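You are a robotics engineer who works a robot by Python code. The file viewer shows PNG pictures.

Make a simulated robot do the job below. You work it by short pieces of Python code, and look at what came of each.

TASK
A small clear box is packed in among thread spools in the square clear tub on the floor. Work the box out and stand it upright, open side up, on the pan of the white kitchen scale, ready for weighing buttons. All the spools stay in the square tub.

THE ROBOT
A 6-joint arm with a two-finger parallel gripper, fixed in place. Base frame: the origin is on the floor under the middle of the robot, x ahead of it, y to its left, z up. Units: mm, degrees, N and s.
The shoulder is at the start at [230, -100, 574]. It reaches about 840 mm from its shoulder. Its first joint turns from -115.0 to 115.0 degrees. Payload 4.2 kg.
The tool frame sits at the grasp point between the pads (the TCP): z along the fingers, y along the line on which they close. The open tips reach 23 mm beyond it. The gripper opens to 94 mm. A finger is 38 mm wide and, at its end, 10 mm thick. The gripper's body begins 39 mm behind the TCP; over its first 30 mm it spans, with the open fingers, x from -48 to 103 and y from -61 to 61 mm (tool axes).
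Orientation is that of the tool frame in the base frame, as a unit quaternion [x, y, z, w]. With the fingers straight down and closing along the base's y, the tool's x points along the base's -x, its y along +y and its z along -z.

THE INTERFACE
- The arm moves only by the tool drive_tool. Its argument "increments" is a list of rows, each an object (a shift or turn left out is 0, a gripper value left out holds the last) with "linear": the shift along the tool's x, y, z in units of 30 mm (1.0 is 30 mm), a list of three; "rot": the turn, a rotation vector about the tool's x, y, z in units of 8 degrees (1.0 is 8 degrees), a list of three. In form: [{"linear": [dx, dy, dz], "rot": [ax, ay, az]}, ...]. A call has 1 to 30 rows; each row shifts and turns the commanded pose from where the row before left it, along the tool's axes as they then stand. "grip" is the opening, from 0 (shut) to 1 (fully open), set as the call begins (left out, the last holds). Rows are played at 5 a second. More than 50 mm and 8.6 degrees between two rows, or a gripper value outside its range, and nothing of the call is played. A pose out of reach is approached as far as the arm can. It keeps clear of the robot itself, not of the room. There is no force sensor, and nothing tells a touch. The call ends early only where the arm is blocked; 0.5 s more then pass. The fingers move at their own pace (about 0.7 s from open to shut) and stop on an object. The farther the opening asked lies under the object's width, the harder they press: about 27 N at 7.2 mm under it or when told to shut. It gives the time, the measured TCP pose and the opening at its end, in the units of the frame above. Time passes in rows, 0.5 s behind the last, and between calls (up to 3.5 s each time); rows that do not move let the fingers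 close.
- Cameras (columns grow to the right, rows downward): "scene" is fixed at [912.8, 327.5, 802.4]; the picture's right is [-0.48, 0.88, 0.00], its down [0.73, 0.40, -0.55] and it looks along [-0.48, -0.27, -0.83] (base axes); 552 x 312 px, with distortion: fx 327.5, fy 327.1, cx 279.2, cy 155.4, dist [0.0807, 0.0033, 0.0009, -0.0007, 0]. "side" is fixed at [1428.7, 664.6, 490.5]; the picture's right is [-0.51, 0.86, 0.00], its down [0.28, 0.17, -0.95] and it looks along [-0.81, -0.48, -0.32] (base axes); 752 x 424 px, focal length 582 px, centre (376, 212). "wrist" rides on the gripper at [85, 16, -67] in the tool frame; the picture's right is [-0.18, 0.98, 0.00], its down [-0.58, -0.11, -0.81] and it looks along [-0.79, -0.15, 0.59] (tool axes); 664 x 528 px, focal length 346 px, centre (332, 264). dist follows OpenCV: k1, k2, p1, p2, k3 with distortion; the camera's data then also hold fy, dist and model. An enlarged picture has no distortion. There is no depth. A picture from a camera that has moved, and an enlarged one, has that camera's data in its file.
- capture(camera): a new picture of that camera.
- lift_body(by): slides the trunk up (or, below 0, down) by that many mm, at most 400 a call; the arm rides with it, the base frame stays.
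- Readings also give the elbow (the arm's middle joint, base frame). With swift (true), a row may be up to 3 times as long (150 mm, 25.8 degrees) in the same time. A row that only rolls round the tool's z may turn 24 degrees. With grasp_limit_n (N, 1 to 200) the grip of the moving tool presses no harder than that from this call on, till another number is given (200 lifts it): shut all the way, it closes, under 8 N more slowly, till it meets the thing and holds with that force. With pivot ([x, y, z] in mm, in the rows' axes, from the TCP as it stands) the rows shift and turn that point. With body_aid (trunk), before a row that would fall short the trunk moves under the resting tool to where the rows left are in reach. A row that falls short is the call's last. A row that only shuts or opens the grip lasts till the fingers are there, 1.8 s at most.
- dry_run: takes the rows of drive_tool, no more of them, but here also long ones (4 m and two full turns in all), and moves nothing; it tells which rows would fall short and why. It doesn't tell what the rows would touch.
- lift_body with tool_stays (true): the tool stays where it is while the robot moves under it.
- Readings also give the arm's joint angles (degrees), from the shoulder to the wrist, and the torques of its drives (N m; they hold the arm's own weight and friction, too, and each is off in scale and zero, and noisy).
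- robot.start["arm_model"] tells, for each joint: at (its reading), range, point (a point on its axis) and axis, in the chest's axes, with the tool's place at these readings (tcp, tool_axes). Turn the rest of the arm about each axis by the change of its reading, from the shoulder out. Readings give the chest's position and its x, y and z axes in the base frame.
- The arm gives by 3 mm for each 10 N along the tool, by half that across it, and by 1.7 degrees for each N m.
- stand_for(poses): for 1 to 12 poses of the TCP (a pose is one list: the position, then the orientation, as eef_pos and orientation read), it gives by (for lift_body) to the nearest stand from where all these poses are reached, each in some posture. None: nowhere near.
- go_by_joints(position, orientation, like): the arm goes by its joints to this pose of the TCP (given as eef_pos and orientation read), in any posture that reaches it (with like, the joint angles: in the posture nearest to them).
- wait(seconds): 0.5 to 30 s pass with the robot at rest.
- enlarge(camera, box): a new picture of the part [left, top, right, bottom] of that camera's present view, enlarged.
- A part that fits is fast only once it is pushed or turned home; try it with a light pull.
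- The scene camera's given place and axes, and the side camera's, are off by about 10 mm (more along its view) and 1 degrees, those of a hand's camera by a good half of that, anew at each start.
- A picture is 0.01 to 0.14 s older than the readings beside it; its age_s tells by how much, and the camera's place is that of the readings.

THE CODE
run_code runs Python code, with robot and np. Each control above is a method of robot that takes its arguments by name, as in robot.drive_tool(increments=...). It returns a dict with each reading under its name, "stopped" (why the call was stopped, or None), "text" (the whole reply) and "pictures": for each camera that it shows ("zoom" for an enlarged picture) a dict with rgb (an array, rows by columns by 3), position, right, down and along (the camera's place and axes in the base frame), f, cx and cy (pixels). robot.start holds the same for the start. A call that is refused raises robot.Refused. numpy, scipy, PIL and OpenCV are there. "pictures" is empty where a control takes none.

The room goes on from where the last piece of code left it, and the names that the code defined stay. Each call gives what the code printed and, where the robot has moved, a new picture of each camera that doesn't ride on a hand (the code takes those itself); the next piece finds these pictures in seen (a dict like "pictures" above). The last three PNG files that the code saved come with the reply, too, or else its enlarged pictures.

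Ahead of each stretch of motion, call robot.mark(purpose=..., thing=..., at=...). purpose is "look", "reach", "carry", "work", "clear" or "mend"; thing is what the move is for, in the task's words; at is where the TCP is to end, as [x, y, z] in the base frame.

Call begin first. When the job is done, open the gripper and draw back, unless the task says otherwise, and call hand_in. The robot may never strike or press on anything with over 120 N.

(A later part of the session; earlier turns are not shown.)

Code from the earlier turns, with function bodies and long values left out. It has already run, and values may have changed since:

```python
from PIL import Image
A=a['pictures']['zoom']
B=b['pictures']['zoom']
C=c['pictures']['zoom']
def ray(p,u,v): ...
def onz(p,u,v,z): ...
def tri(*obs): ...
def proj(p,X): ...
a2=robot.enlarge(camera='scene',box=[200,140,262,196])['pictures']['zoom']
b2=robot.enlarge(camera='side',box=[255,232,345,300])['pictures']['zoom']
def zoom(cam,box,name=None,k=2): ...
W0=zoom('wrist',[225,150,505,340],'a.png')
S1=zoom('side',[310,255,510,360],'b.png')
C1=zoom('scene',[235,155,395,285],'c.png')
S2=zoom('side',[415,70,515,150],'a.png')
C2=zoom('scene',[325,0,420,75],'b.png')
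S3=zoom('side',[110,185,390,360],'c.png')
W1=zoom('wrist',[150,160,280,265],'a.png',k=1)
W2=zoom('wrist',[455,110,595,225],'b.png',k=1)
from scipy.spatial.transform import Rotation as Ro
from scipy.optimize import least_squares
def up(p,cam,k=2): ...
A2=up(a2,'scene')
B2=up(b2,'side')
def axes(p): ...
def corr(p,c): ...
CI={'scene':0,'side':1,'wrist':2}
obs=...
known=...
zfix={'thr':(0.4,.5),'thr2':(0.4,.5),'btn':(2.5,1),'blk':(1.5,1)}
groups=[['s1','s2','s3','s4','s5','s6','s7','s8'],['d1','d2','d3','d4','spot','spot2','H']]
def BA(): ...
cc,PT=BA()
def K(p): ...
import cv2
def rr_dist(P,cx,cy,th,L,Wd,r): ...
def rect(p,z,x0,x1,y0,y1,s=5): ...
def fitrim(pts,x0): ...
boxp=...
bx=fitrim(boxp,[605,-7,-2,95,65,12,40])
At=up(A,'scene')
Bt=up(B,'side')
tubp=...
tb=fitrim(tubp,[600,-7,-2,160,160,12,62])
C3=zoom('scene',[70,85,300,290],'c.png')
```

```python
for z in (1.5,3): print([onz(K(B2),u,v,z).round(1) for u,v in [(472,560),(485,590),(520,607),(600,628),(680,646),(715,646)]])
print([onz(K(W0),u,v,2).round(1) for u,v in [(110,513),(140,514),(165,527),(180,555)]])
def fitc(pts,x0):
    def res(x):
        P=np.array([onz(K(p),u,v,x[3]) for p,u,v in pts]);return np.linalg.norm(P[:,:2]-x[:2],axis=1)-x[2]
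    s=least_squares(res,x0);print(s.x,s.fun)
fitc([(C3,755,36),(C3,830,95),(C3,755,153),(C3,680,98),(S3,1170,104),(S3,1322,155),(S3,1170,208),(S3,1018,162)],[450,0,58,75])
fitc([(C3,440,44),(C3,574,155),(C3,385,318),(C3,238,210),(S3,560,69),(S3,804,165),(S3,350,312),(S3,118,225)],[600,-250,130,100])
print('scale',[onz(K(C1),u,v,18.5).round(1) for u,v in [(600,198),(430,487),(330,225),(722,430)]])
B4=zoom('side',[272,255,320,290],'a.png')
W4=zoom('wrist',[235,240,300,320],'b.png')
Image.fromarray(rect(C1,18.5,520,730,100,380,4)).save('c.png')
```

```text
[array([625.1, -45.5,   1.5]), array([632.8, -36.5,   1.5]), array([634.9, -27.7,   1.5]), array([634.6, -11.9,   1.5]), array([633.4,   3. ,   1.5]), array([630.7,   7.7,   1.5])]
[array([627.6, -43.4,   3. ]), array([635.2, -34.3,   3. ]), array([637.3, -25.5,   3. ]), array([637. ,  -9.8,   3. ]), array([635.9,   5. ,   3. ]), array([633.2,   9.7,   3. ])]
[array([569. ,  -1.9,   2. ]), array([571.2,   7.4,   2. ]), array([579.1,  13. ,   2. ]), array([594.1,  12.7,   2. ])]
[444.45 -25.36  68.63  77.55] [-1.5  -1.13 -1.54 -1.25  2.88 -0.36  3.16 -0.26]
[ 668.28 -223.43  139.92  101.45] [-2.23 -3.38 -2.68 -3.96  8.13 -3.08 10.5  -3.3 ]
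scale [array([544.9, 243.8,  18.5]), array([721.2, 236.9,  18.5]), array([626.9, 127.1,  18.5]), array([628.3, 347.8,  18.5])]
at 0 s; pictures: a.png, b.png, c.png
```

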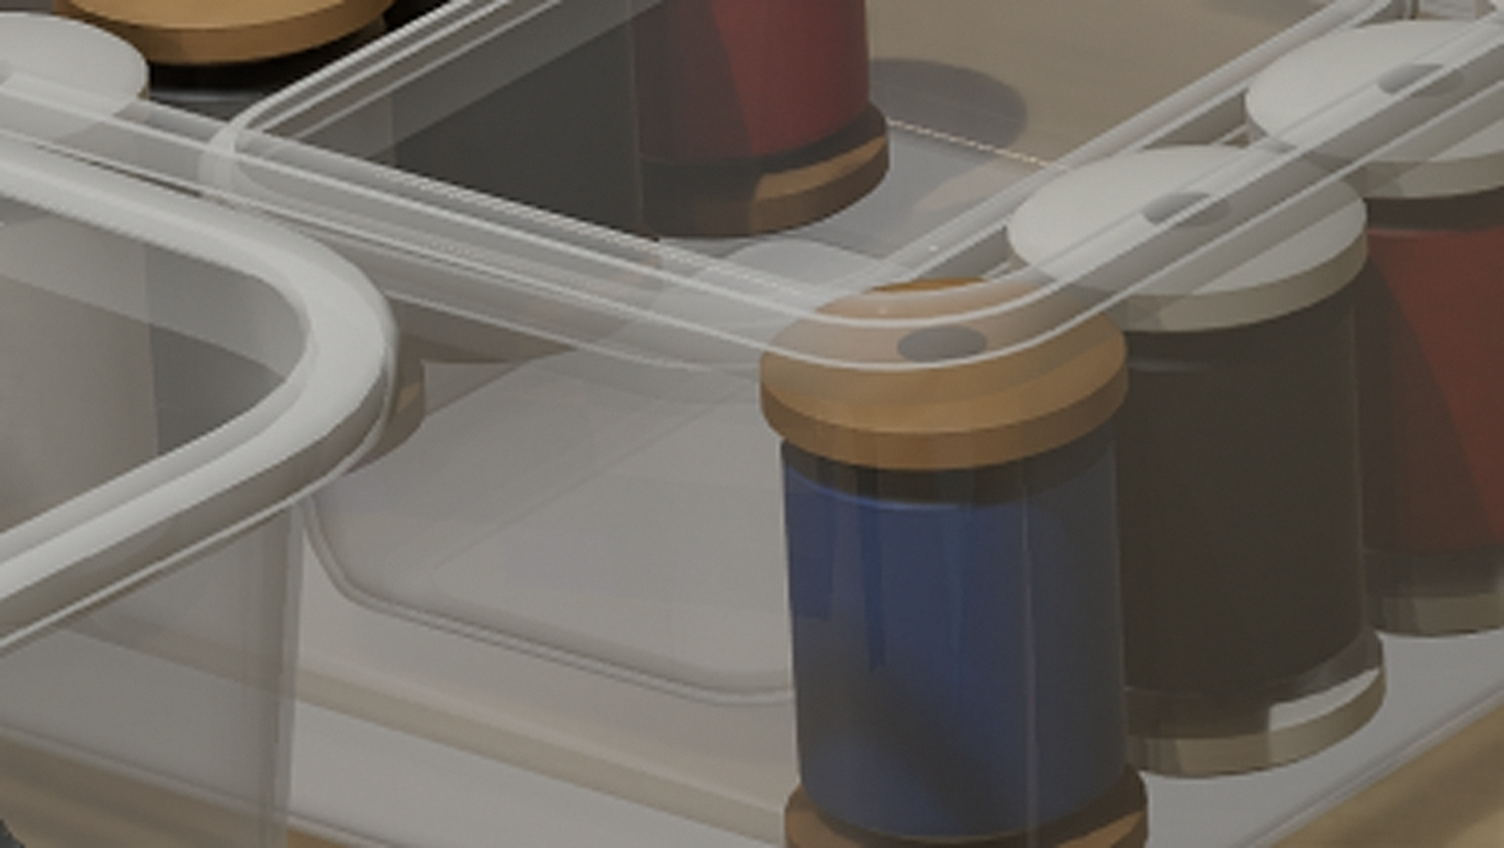

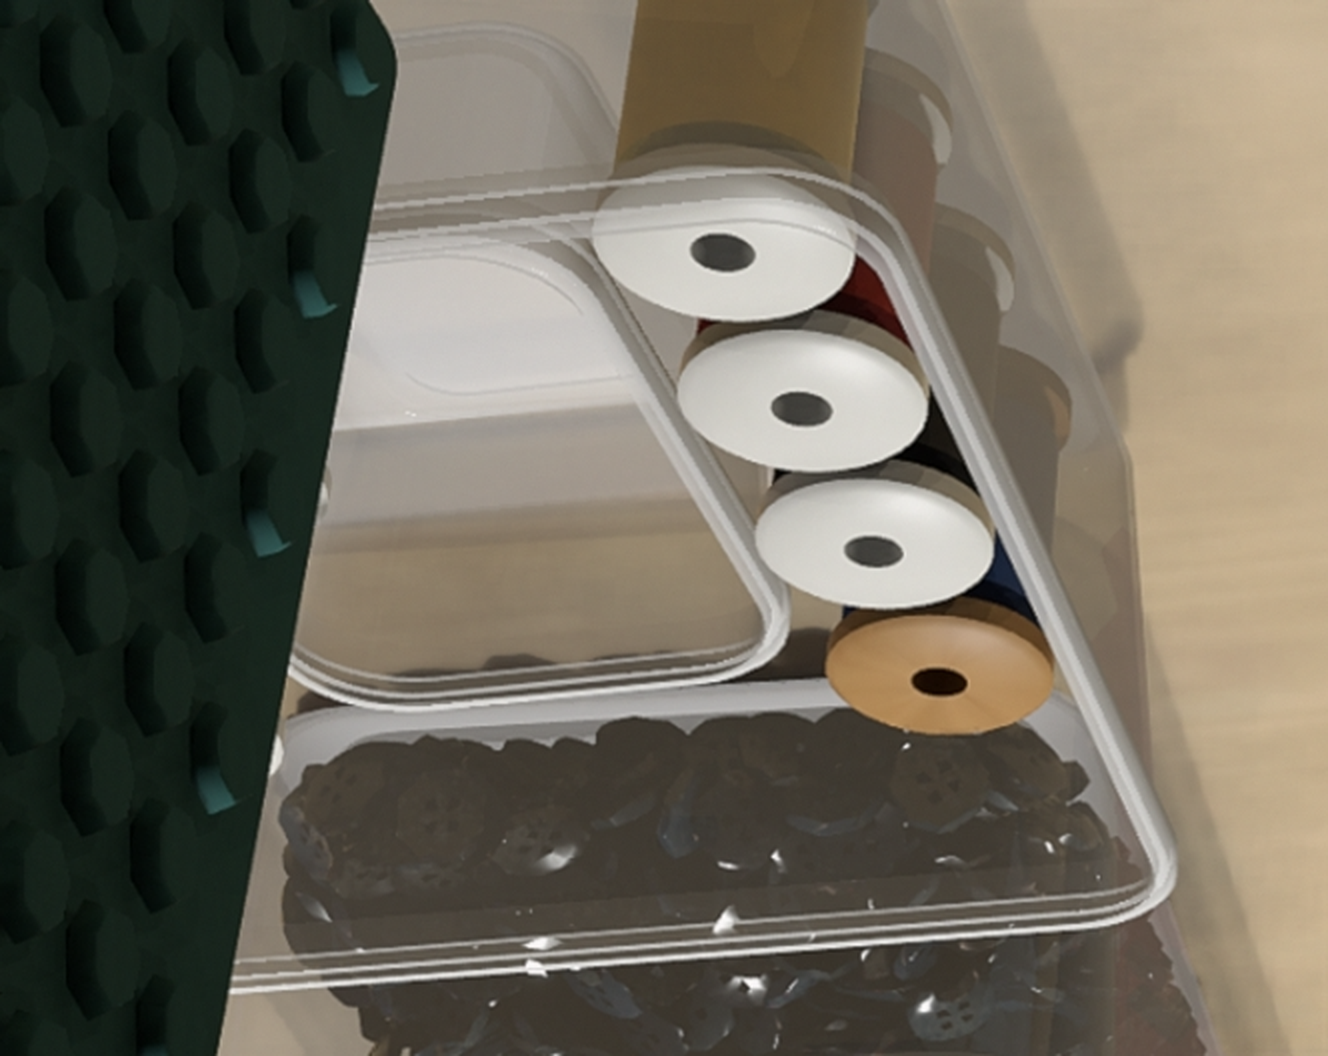

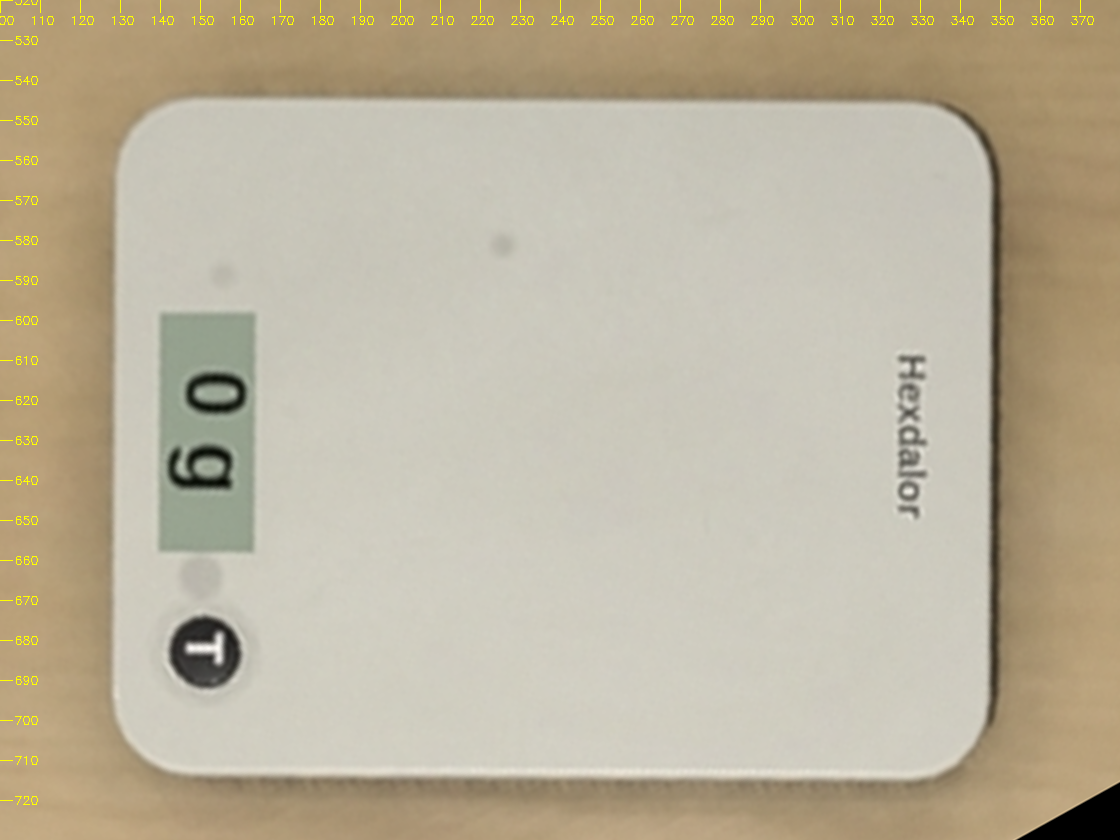

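```python
print('post',tri((K(C2),817,299),(K(S2),1277,845)))
print('base corner',tri((K(dict(robot.start['pictures']['side'],cam='side')),486,196),(K(dict(robot.start['pictures']['scene'],cam='scene')),376,108)))
state=robot.start
def pose(s=None):
    s=s or state;return np.array(s['eef_pos'],float),Ro.from_quat(s['orientation'])
def rows(path,start=None):
    p,R=start or pose();out=[]
    for q,Q in path:
        out.append({'linear':(R.inv().apply(q-p)/30).tolist(),'rot':(np.degrees((R.inv()*Q).as_rotvec())/8).tolist()});p,R=np.array(q),Q
    return out
def Rtool(yaw,lean):
    R0=Ro.from_matrix(np.array([[0,1,0],[1,0,0],[0,0,-1]]).T)
    return Ro.from_euler('z',yaw,degrees=True)*Ro.from_euler('y',-lean,degrees=True)*R0
def bez(P,t):
    P=np.array(P,float)
    while len(P)>1: P=P[:-1]*(1-t)+P[1:]*t
    return P[0]
def sm(t): t=np.clip(t,0,1);return t*t*(3-2*t)
def slerp(R0,R1,t): return R0*Ro.from_rotvec((R0.inv()*R1).as_rotvec()*t)
Rg=Rtool(-0.7,6);print(Rg.as_matrix())
G=np.array([559.3,-5.3,50]);H=G-Rg.apply([0,0,62])
p0,R0=pose();N=20
path=[(bez([p0,[430,120,275],H-Rg.apply([0,0,150]),H],sm(i/N)),slerp(R0,Rg,sm((i-2)/(N-3)))) for i in range(1,N+1)]
rw=rows(path)
for (p,R),r in zip(path,rw): print(p,(p+R.apply([103,16,-67])),round(np.linalg.norm(r['linear'])*30,1),round(np.linalg.norm(r['rot'])*8,1))
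print(robot.dry_run(increments=rw+rows([(G,Rg)],path[-1]))['text'])
```

```text
post (array([ 80. , 246.6, 184.3]), [0.2, 0.2])
base corner (array([310.6, 266.4, 133. ]), [1.9, 1.9])
[[ 0.01  0.99  0.1 ]
 [ 1.   -0.01 -0.  ]
 [ 0.    0.1  -0.99]]
[278.17 192.58 271.18] [175.03 208.58 337.98] 3.7 0.0
[287.72 187.85 271.38] [184.59 203.85 338.18] 10.7 0.0
[302.54 180.15 271.58] [199.62 197.72 338.31] 16.7 0.9
[321.61 169.6  271.6 ] [219.42 191.6  338.13] 21.8 2.6
[343.86 156.37 271.16] [243.21 185.21 337.42] 25.9 4.0
[368.21 140.77 269.92] [270.27 178.35 335.88] 28.9 5.2
[393.57 123.31 267.48] [299.89 170.91 333.15] 30.9 6.2
[418.93 104.61 263.4 ] [331.31 162.86 328.84] 31.8 7.0
[443.39  85.47 257.28] [363.69 154.3  322.6 ] 31.6 7.6
[466.13  66.74 248.78] [396.13 145.39 314.1 ] 30.7 7.9
[486.54  49.24 237.72] [427.64 136.41 303.19] 29.1 8.0
[504.16  33.72 224.11] [457.26 127.7  289.86] 27.1 7.9
[518.76  20.74 208.21] [484.13 119.63 274.36] 25.2 7.6
[530.3   10.61 190.61] [507.51 112.57 257.22] 23.4 7.0
[538.94   3.34 172.14] [526.94 106.82 239.25] 21.6 6.2
[545.01  -1.31 153.95] [542.14 102.52 221.52] 19.7 5.2
[548.96  -3.84 137.38] [553.09  99.69 205.33] 17.2 4.0
[551.29  -4.91 123.88] [559.89  98.17 192.09] 13.7 2.6
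[552.46  -5.2  114.88] [562.63  97.69 183.19] 9.1 0.9
[552.82  -5.22 111.66] [562.99  97.66 179.97] 3.2 0.0
every row is in reach
at 0 s; pictures: scene, side
```

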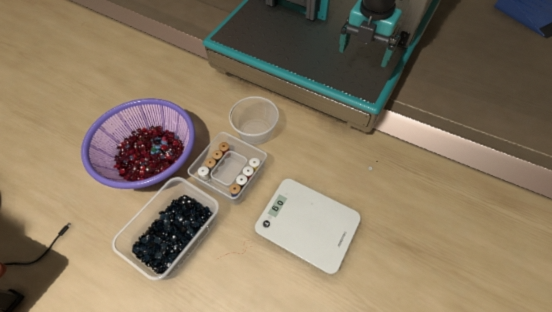

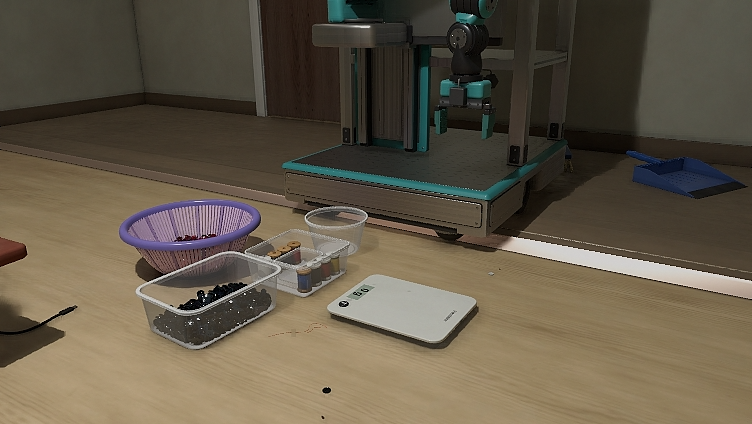

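```python
robot.mark(purpose='reach',thing='small clear box',at=G.tolist())
state=robot.drive_tool(increments=rw,grip=0.19);print(state['text'])
W5=dict(robot.capture(camera='wrist')['pictures']['wrist'],cam='wrist');Image.fromarray(W5['rgb']).save('a.png')
W6=zoom('wrist',[200,0,500,240],'b.png')
S5=zoom('side',[240,180,380,300],'c.png')
```

```text
t: 4.3
eef_pos: [554.3, -5.8, 110.0]
orientation: [0.709, 0.703, 0.035, 0.037]
gripper_width: 18.1
joint angles: [-17.8, 80.3, 0.0, 112.0, 2.0, -17.8, 108.7]
joint torques: [-0.71, -19.04, -0.26, 0.99, 0.13, -0.1, 0.03]
elbow: [563.0, 7.2, 595.8]
joints allow a turn about the tool's z of: [60.0, -280.0]
trunk travel left (down, up): [-169.0, 821.0]
chest position: [229.1, 0.1, 574.5]
chest axes: [[1.0, 0.0, 0.0009], [0.0, 1.0, 0.0002], [-0.0009, -0.0002, 1.0]]
at 4 s; pictures: scene, side, a.png, b.png, c.png
```

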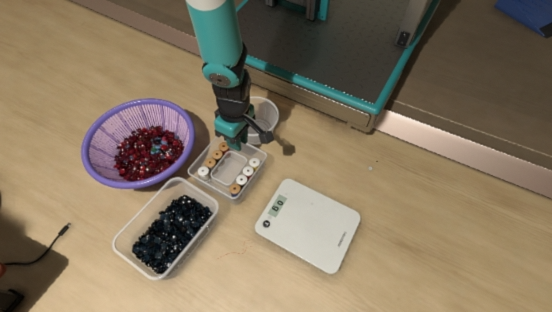

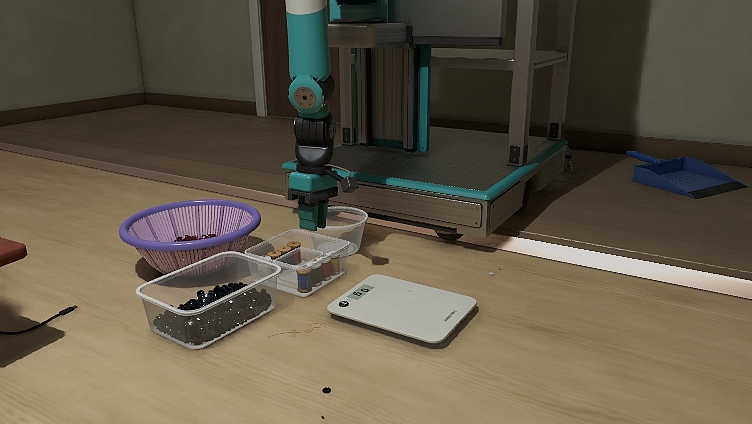

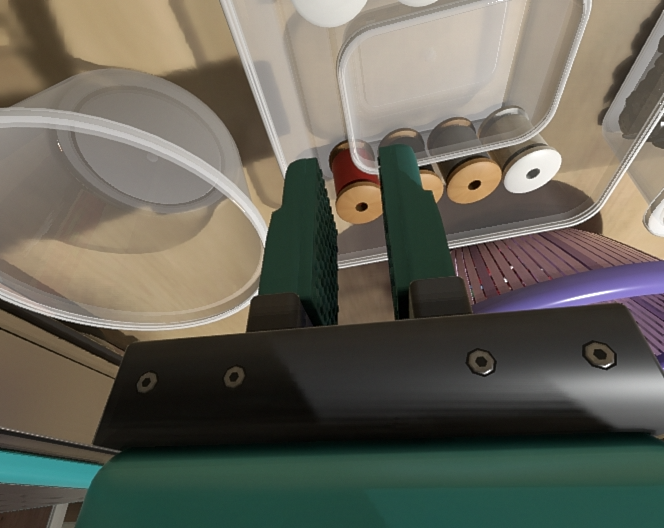

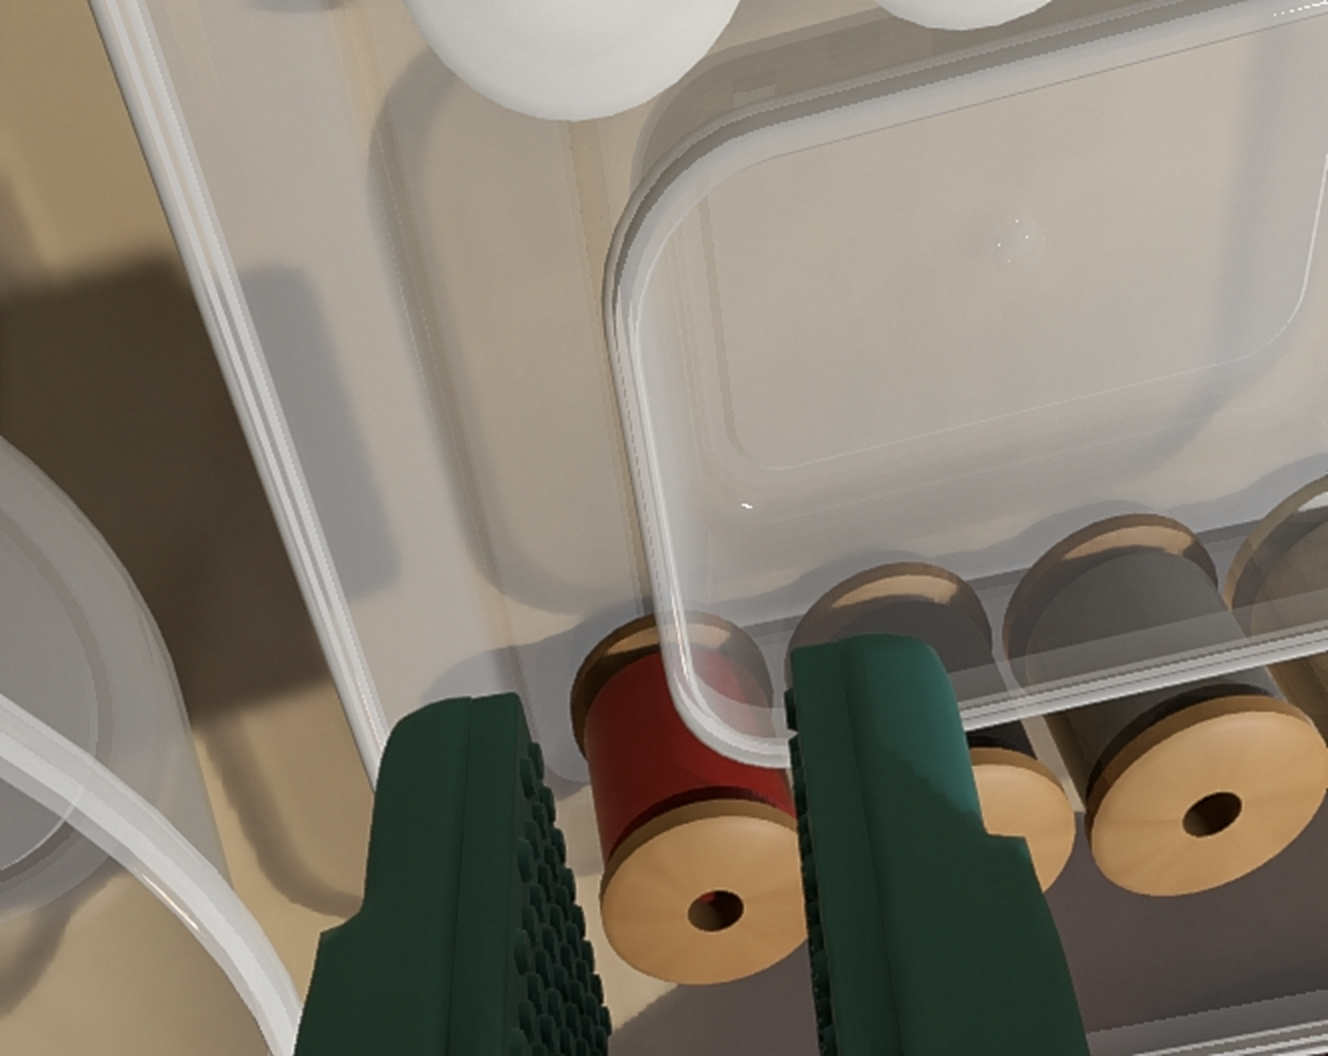

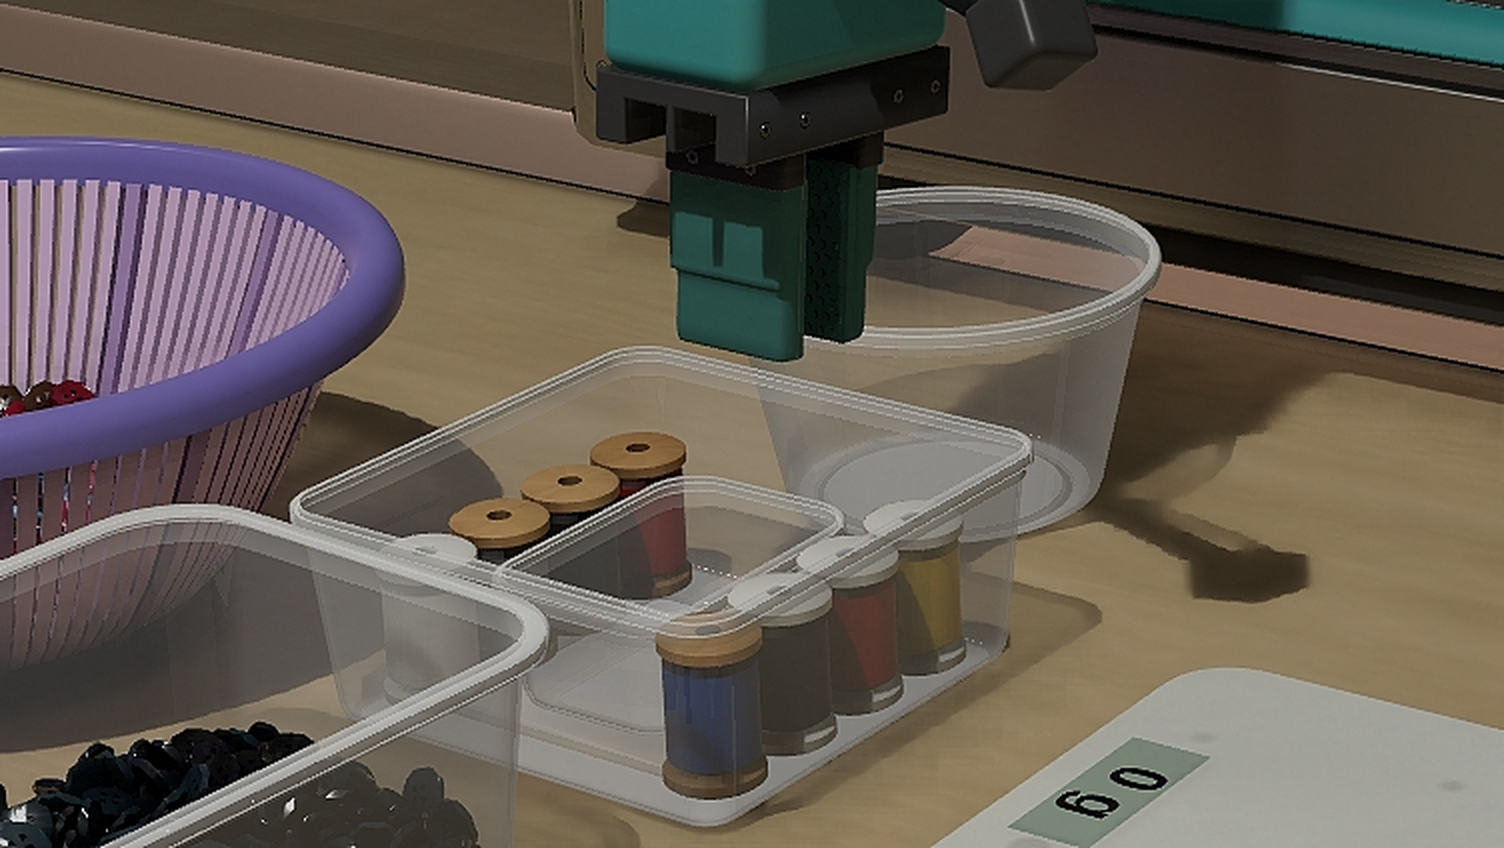

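```python
print(PT['s1'],onz(K(W6),715,910,47.6),PT['s3'],onz(K(W6),1211,814,47.6),PT['s4'],onz(K(W5),532.5,173,47.6))
p,R=pose()
print('tips wrist',proj(K(W6),p+R.apply([19,-9.5,23])),proj(K(W6),p+R.apply([19,9.5,23])))
print('tips side',proj(K(S5),p+R.apply([19,-9.5,23])),proj(K(S5),p+R.apply([19,9.5,23])))
W7=zoom('wrist',[320,0,620,240])
Image.fromarray(np.hstack([rect(W7,44.7,520,670,-60,40,6),rect(A2,44.7,520,670,-60,40,6)])).save('a.png')
Image.fromarray(np.hstack([rect(W7,4,520,670,-60,40,6),rect(W6,64.5,520,670,-60,40,6)])).save('b.png')
print('round tub',[onz(K(W5),u,v,77.5) for u,v in [(266,240),(255,205),(200,150),(250,305)]])
```

```text
[556.75 -55.6   47.61] [558.9  -50.12  47.6 ] [616.61 -57.65  47.53] [618.03 -51.61  47.6 ] [646.56 -58.36  47.63] [647.3  -51.93  47.6 ]
tips wrist [527.15 702.4 ] [786.33 662.06]
tips side [843.99 355.23] [803.64 369.18]
round tub [array([514.34, -28.18,  77.5 ]), array([517.43,  -7.18,  77.5 ]), array([509.3 ,  20.97,  77.5 ]), array([486.8 , -78.05,  77.5 ])]
at 4 s; pictures: a.png, b.png
```

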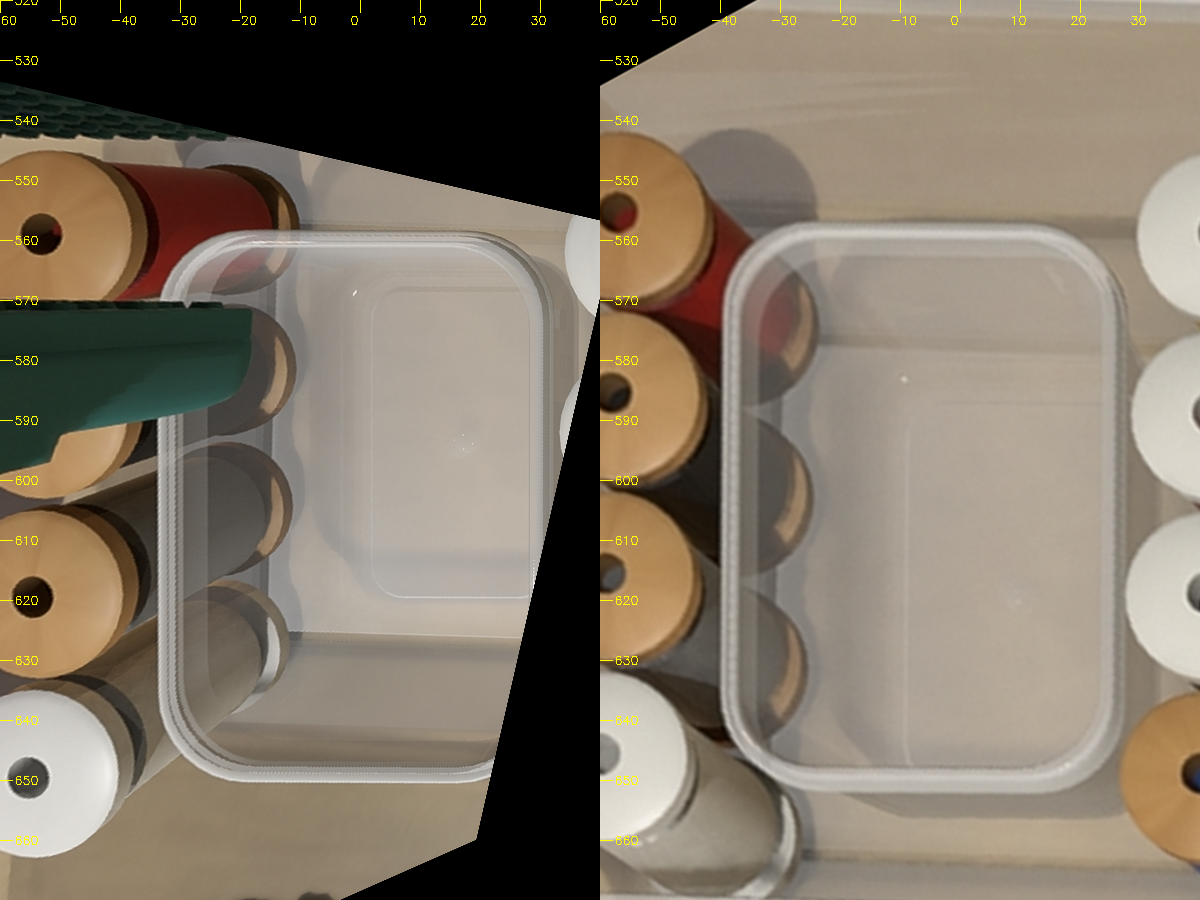

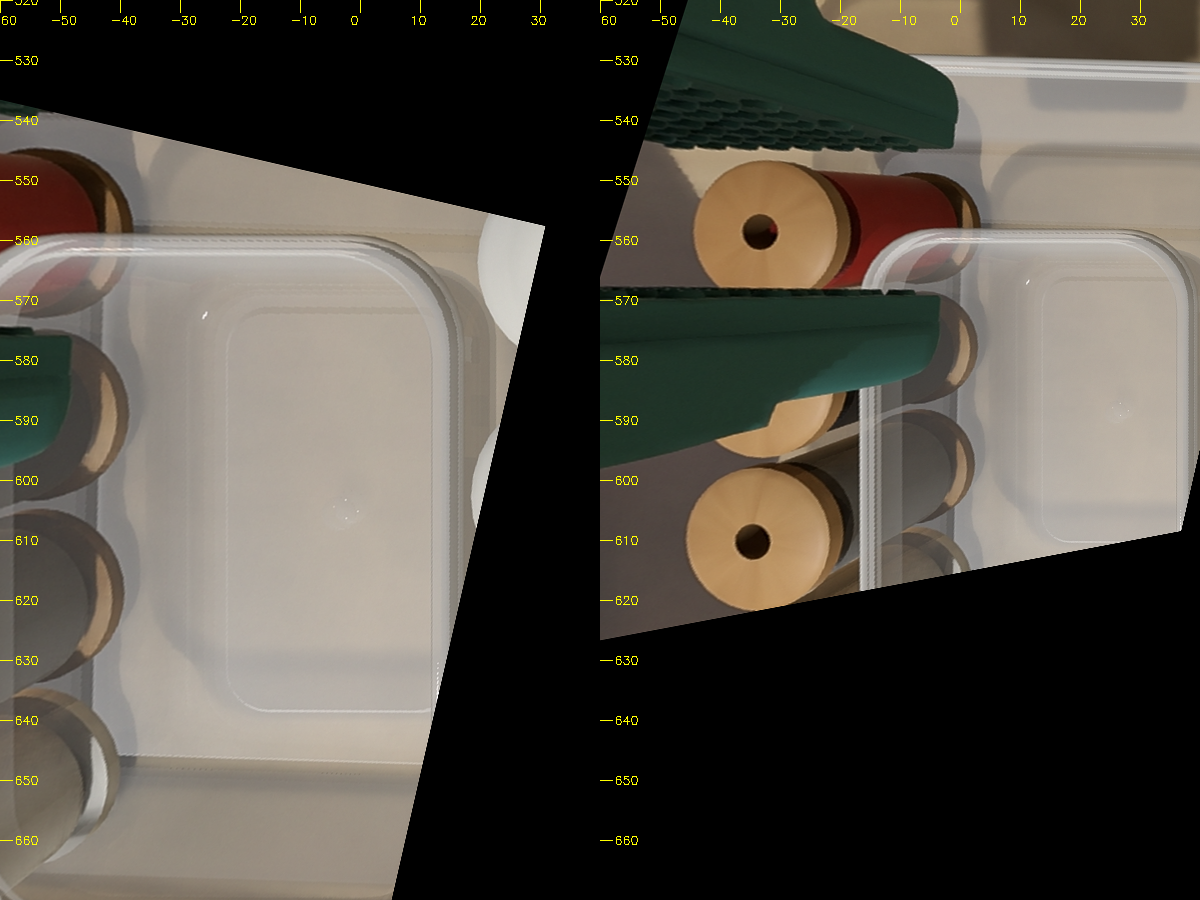

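```python
S6=zoom('side',[280,165,370,240],'a.png')
C6=zoom('scene',[200,105,270,165],'b.png')
W8=zoom('wrist',[280,110,580,250],'c.png')
```

```text
at 4 s; pictures: a.png, b.png, c.png
```

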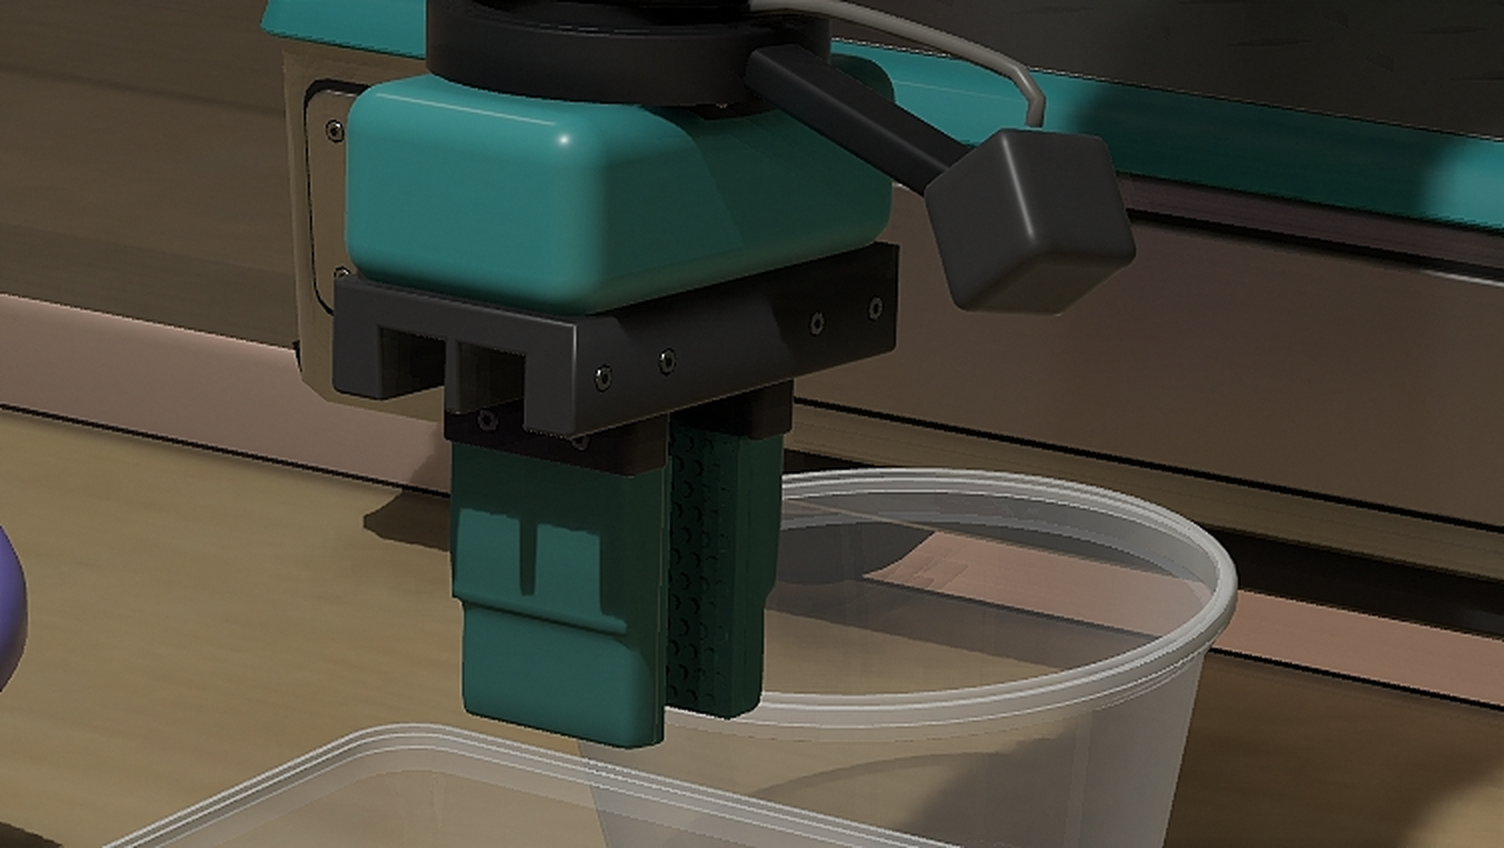

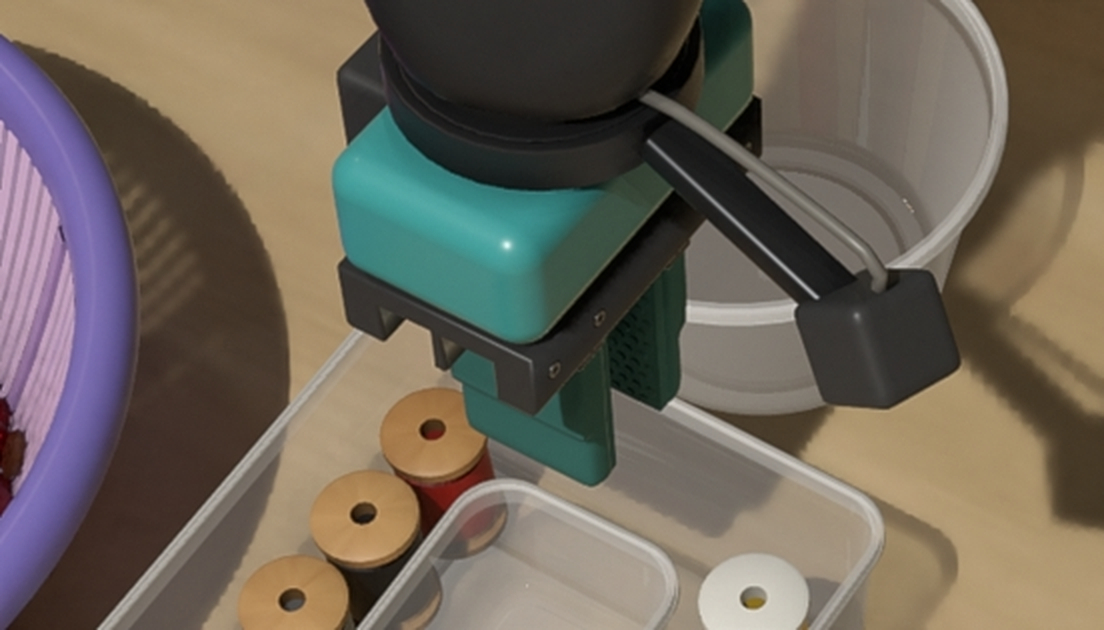

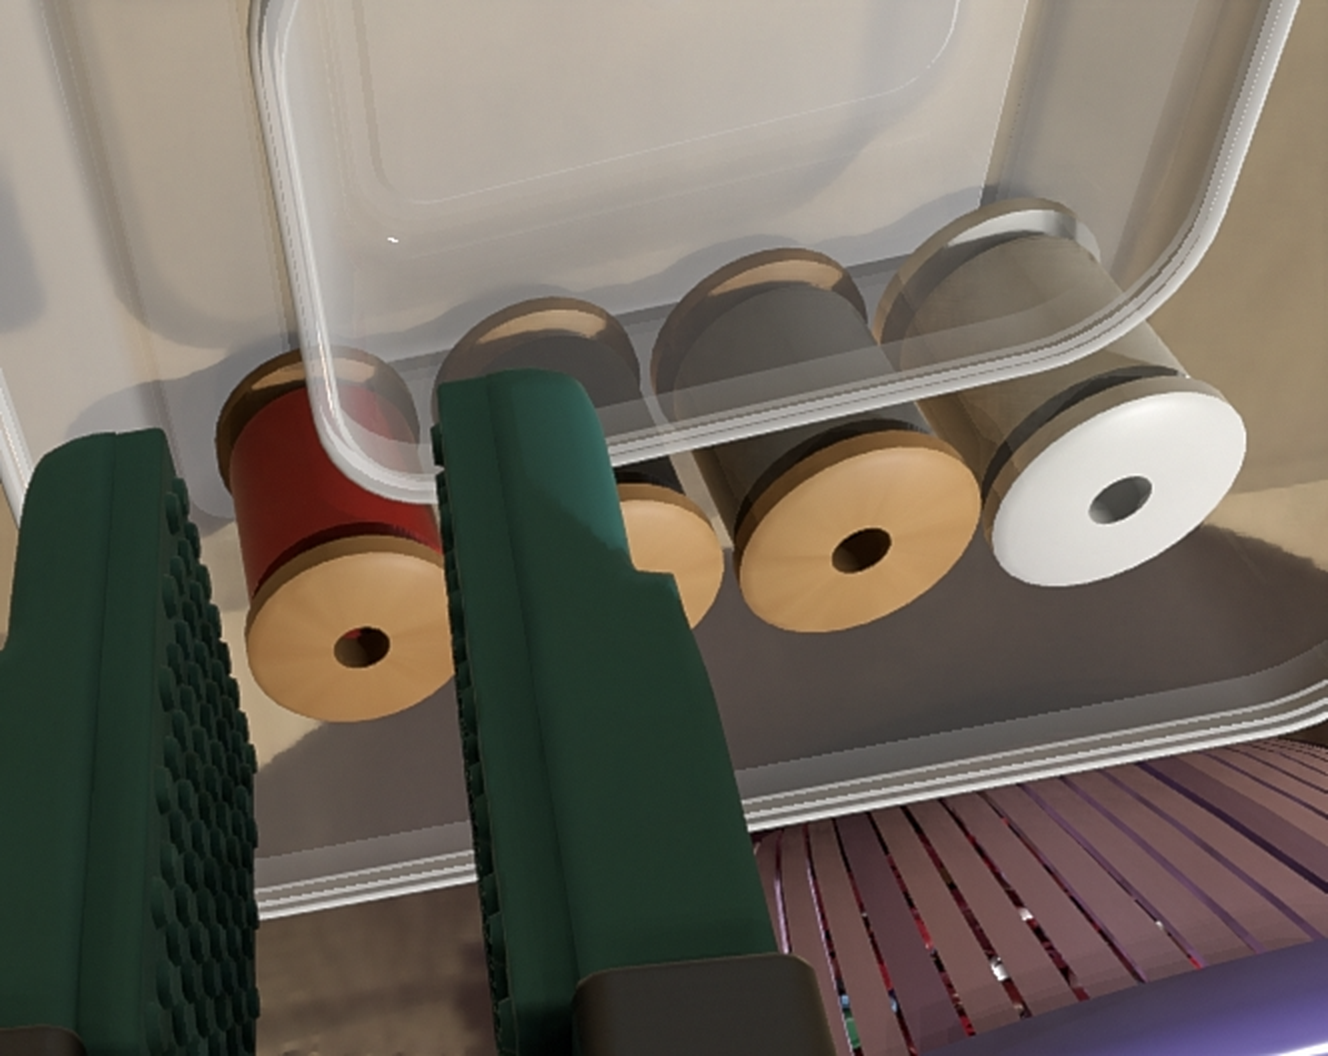

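```python
obs['s1'].append((W8,361,647));obs['s3'].append((W8,861,550));obs['s4'].append((W8,1120,499))
hands=[pose(robot.start),pose()]
for p in (W0,W1,W2,W4,S2,C2): p['h']=0
for p in (W5,W6,W7,W8,S5,S6,C6): p['h']=1
# tool points: name -> (prior, sigma), observations (hand idx, tool offset in y, pic,u,v)
tp={'a':([19,-47.5,23],.5),'b':([-19,-47.5,23],.5),'c':([19,47.5,23],.5),'d':([-19,47.5,23],.5),'e':([19,-9.6,23],.5),'f':([19,9.6,23],.5),
 'k1':([26,39.4,-48],1),'k2':([26,21.7,-48],1),'k3':([26,-21.7,-48],1),'k4':([26,-39.4,-48],1),
 'm1':([-26,-39.4,-48],1),'m2':([-26,21.7,-48],1),'m3':([-26,39.4,-48],1)}
tobs={'a':[(W1,283,73),(S2,560,656)],'b':[(S2,483,685),(C2,304,437),(W1,494,425)],'c':[(W2,262,78)],'d':[(S2,928,733),(C2,626,552),(W2,161,482)],
 'e':[(S6,728,718),(C6,661,410),(W8,165,429)],'f':[(S6,663,741),(C6,615,467),(W8,440,384)],
 'k1':[(S6,603,378),(C6,555,370),(W5,599,355)],'k2':[(S6,667,361),(C6,600,318),(W5,481,362)],'k3':[(S6,817,323),(W5,234,377)],'k4':[(S6,875,308),(W5,147,382)],
 'm1':obs.pop('scr1'),'m2':obs.pop('scr2'),'m3':obs.pop('scr3')}
def BA2(hs=(1.,.2)):
    names=list(obs);tn=list(tp);nh=len(hands)
    x0=np.r_[cc.ravel(),np.zeros(6*nh),np.concatenate([tp[n][0] for n in tn]),np.concatenate([tri(*[(K(p),u,v) for p,u,v in obs[n]])[0] for n in names])]
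    def unpack(x):
        c=x[:18].reshape(3,6);h=x[18:18+6*nh].reshape(nh,6);o=18+6*nh
        return c,h,dict(zip(tn,x[o:o+3*len(tn)].reshape(-1,3))),dict(zip(names,x[o+3*len(tn):].reshape(-1,3)))
    def res(x,verbose=False):
        c,h,T,P=unpack(x);r=[];cache={}
        HP=[(p+d[:3],Ro.from_rotvec(np.radians(d[3:]))*R) for (p,R),d in zip(hands,h)]
        def cp(p):
            if id(p) not in cache:
                q=corr(p,c[CI[p['cam']]])
                if p['cam']=='wrist':
                    i=p['h'];D=Ro.from_rotvec(np.radians(h[i,3:])).as_matrix()
                    q['position']=HP[i][0]+D@(q['position']-hands[i][0])
                    for k in ('right','down','along'): q[k]=D@q[k]
                cache[id(p)]=q
            return cache[id(p)]
        def e(p,u,v,X,s):
            q=cp(p);d=(X-q['position'])@q['along'];return (proj(q,X)-[u,v])/q['f']*d/s
        for n in names:
            es=[e(p,u,v,P[n],.3) for p,u,v in obs[n]];r+=es
            if verbose: print(n,P[n].round(1),np.array([np.linalg.norm(k)*.3 for k in es]))
        for n in tn:
            es=[e(p,u,v,HP[p['h']][0]+HP[p['h']][1].apply(T[n]),.3) for p,u,v in tobs[n]];r+=es
            r.append((T[n]-tp[n][0])/tp[n][1])
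            if verbose: print(n,T[n].round(1),np.array([np.linalg.norm(k)*.3 for k in es]))
        for n,(z,s) in zfix.items(): r.append([(P[n][2]-z)/s])
        for g in groups:
            z=np.array([P[n][2] for n in g]);r.append((z-z.mean())/.4)
        r+=[c[0]/[7,7,12,.7,.7,.7],c[1]/[7,7,12,.7,.7,.7],c[2]/[4,4,6,.5,.5,.5],(h/([hs[0]]*3+[hs[1]]*3)).ravel()]
        return np.concatenate(r)
    s=least_squares(res,x0,loss='soft_l1',max_nfev=40);res(s.x,True)
    c,h,T,P=unpack(s.x);print(c,h,s.cost);return c,h,T,P
cc2,hh,TT,PT2=BA2()
```

```text
s1 [558.8 -53.7  47. ] [0.06 0.05 0.08]
s2 [588.7 -54.6  46.9] [0.05 0.13]
s3 [618.9 -55.3  47. ] [0.18 0.15 0.07]
s4 [648.9 -55.9  47.1] [0.16 0.11 0.08]
s5 [561.7  46.   47.3] [0.05 0.04 0.07]
s6 [591.7  45.3  47.1] [0.17 0.1  0.08]
s7 [621.6  44.4  47. ] [0.03 0.08 0.07]
s8 [651.6  43.6  47.1] [0.13 0.18 0.04]
d1 [599.9 142.4  18.3] [0.22 0.14 0.15]
d2 [599.6 165.9  18.5] [0.49 0.1  0.63]
d3 [659.3 165.8  18.5] [0.37 0.24 0.09]
d4 [659.3 142.2  18.3] [0.56 0.18 0.35]
spot [582.2 227.4  18. ] [0.37 0.1  0.3 ]
spot2 [590.  157.7  18.2] [0.26 0.28 0.02]
H [608.8 332.5  18.6] [0.17 0.11 0.27]
thr [811.3  91.2   0.4] [0.16 0.28 0.14]
thr2 [737.8 155.4   0.2] [0.11 0.14]
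btn [402.4 317.8   2.7] [0.06 0.06]
blk [372.5 325.4   2. ] [0.22 0.22]
scr4 [ 80.4   0.8 161.6] [0.04 0.04]
a [ 18.1 -47.2  23.2] [0.23 0.1 ]
b [-19.1 -47.5  23.1] [0.06 0.19 0.25]
c [18.4 47.2 22.8] [0.17]
d [-19.   47.8  23.3] [0.17 0.23 0.32]
e [19.3 -9.8 22.8] [0.26 0.25 0.16]
f [19.4 10.  23. ] [0.33 0.58 0.09]
k1 [ 26.9  39.8 -48.4] [0.1  0.14 0.11]
k2 [ 26.8  21.9 -48.4] [0.03 0.11 0.07]
k3 [ 26.4 -22.2 -48.2] [0.09 0.09]
k4 [ 26.2 -40.4 -48.1] [0.12 0.15]
m1 [-26.  -39.8 -47.8] [0.12 0.08]
m2 [-26.6  21.4 -47.9] [0.09 0.06]
m3 [-26.6  39.1 -48. ] [0.07 0.09]
[[-1.45  6.76 10.18 -1.51 -0.63 -0.1 ]
 [ 2.98 -1.59 -3.5   0.12 -0.27  0.25]
 [-7.04  0.38  0.17 -0.67 -0.12 -0.11]] [[ 0.47  0.12 -0.61 -0.01  0.08  0.06]
 [-0.52 -0.17  1.65 -0.15 -0.11 -0.05]] 29.108633889554945
at 4 s; pictures: none, as the robot has not moved
```

```python
cc=cc2
def K(p):
    q=corr(p,cc[CI[p['cam']]])
    if p['cam']=='wrist' and 'h' in p:
        i=p['h'];D=Ro.from_rotvec(np.radians(hh[i,3:])).as_matrix()
        q['position']=hands[i][0]+hh[i,:3]+D@(q['position']-hands[i][0])
        for k in ('right','down','along'): q[k]=D@q[k]
    return q
bx=fitrim(boxp[:23]+[(W6,u,v) for u,v in [(625,350),(650,520),(672,650),(700,730),(640,230),(760,126),(900,88),(1100,42),(1100,688),(1300,644)]]+[(W8,u,v) for u,v in [(800,416),(1000,367),(1150,298),(1240,130),(1280,20)]],[605,-7,-2,95,65,12,40])
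def rrect(cx,cy,th,L,Wd,r,z,n=8):
    P=[]
    for k,(sx,sy) in enumerate([(1,1),(-1,1),(-1,-1),(1,-1)]):
        for a in np.linspace(k*90,k*90+90,n): P.append([sx*(L/2-r)+r*np.cos(np.radians(a)),sy*(Wd/2-r)+r*np.sin(np.radians(a)),0])
    return Ro.from_euler('z',th,degrees=True).apply(P)+[cx,cy,z]
def over(p,curves,name=None):
    im=p['rgb'].copy()
    for P,col in curves: cv2.polylines(im,[np.round(proj(K(p),P)*16).astype(np.int32)],True,col,1,cv2.LINE_AA,4)
    if name: Image.fromarray(im).save(name)
    return im
def model(tap): 
    return [(rrect(*bx),(255,0,0))]+[(rrect(*bx[:3],bx[3]-1-2*d,bx[4]-1-2*d,max(bx[5]-d,3),z),col) for z,col in ((24,(0,0,255)),(5,(0,255,0))) for d in [(bx[6]-z)*np.tan(np.radians(tap))]]
over(B4,model(6),'a.png');over(W4,model(6),'b.png');over(W6,model(6),'c.png');
```

```text
[605.62  -4.27   0.32  91.62  63.81  13.76  42.89] [-0.14 -0.63 -0.87 -0.81 -0.79 -0.6  -0.02  0.12  0.09 -0.21  0.36  0.63
  0.48 -0.13 -1.   -0.57 -0.3  -0.45  1.87  0.04 -0.12 -0.93  0.81  0.01
  0.52  0.69  0.98  0.28  0.52  0.53 -0.03  0.02  0.22  0.63  0.13 -0.48
 -0.57 -0.31]
at 4 s; pictures: a.png, b.png, c.png
```

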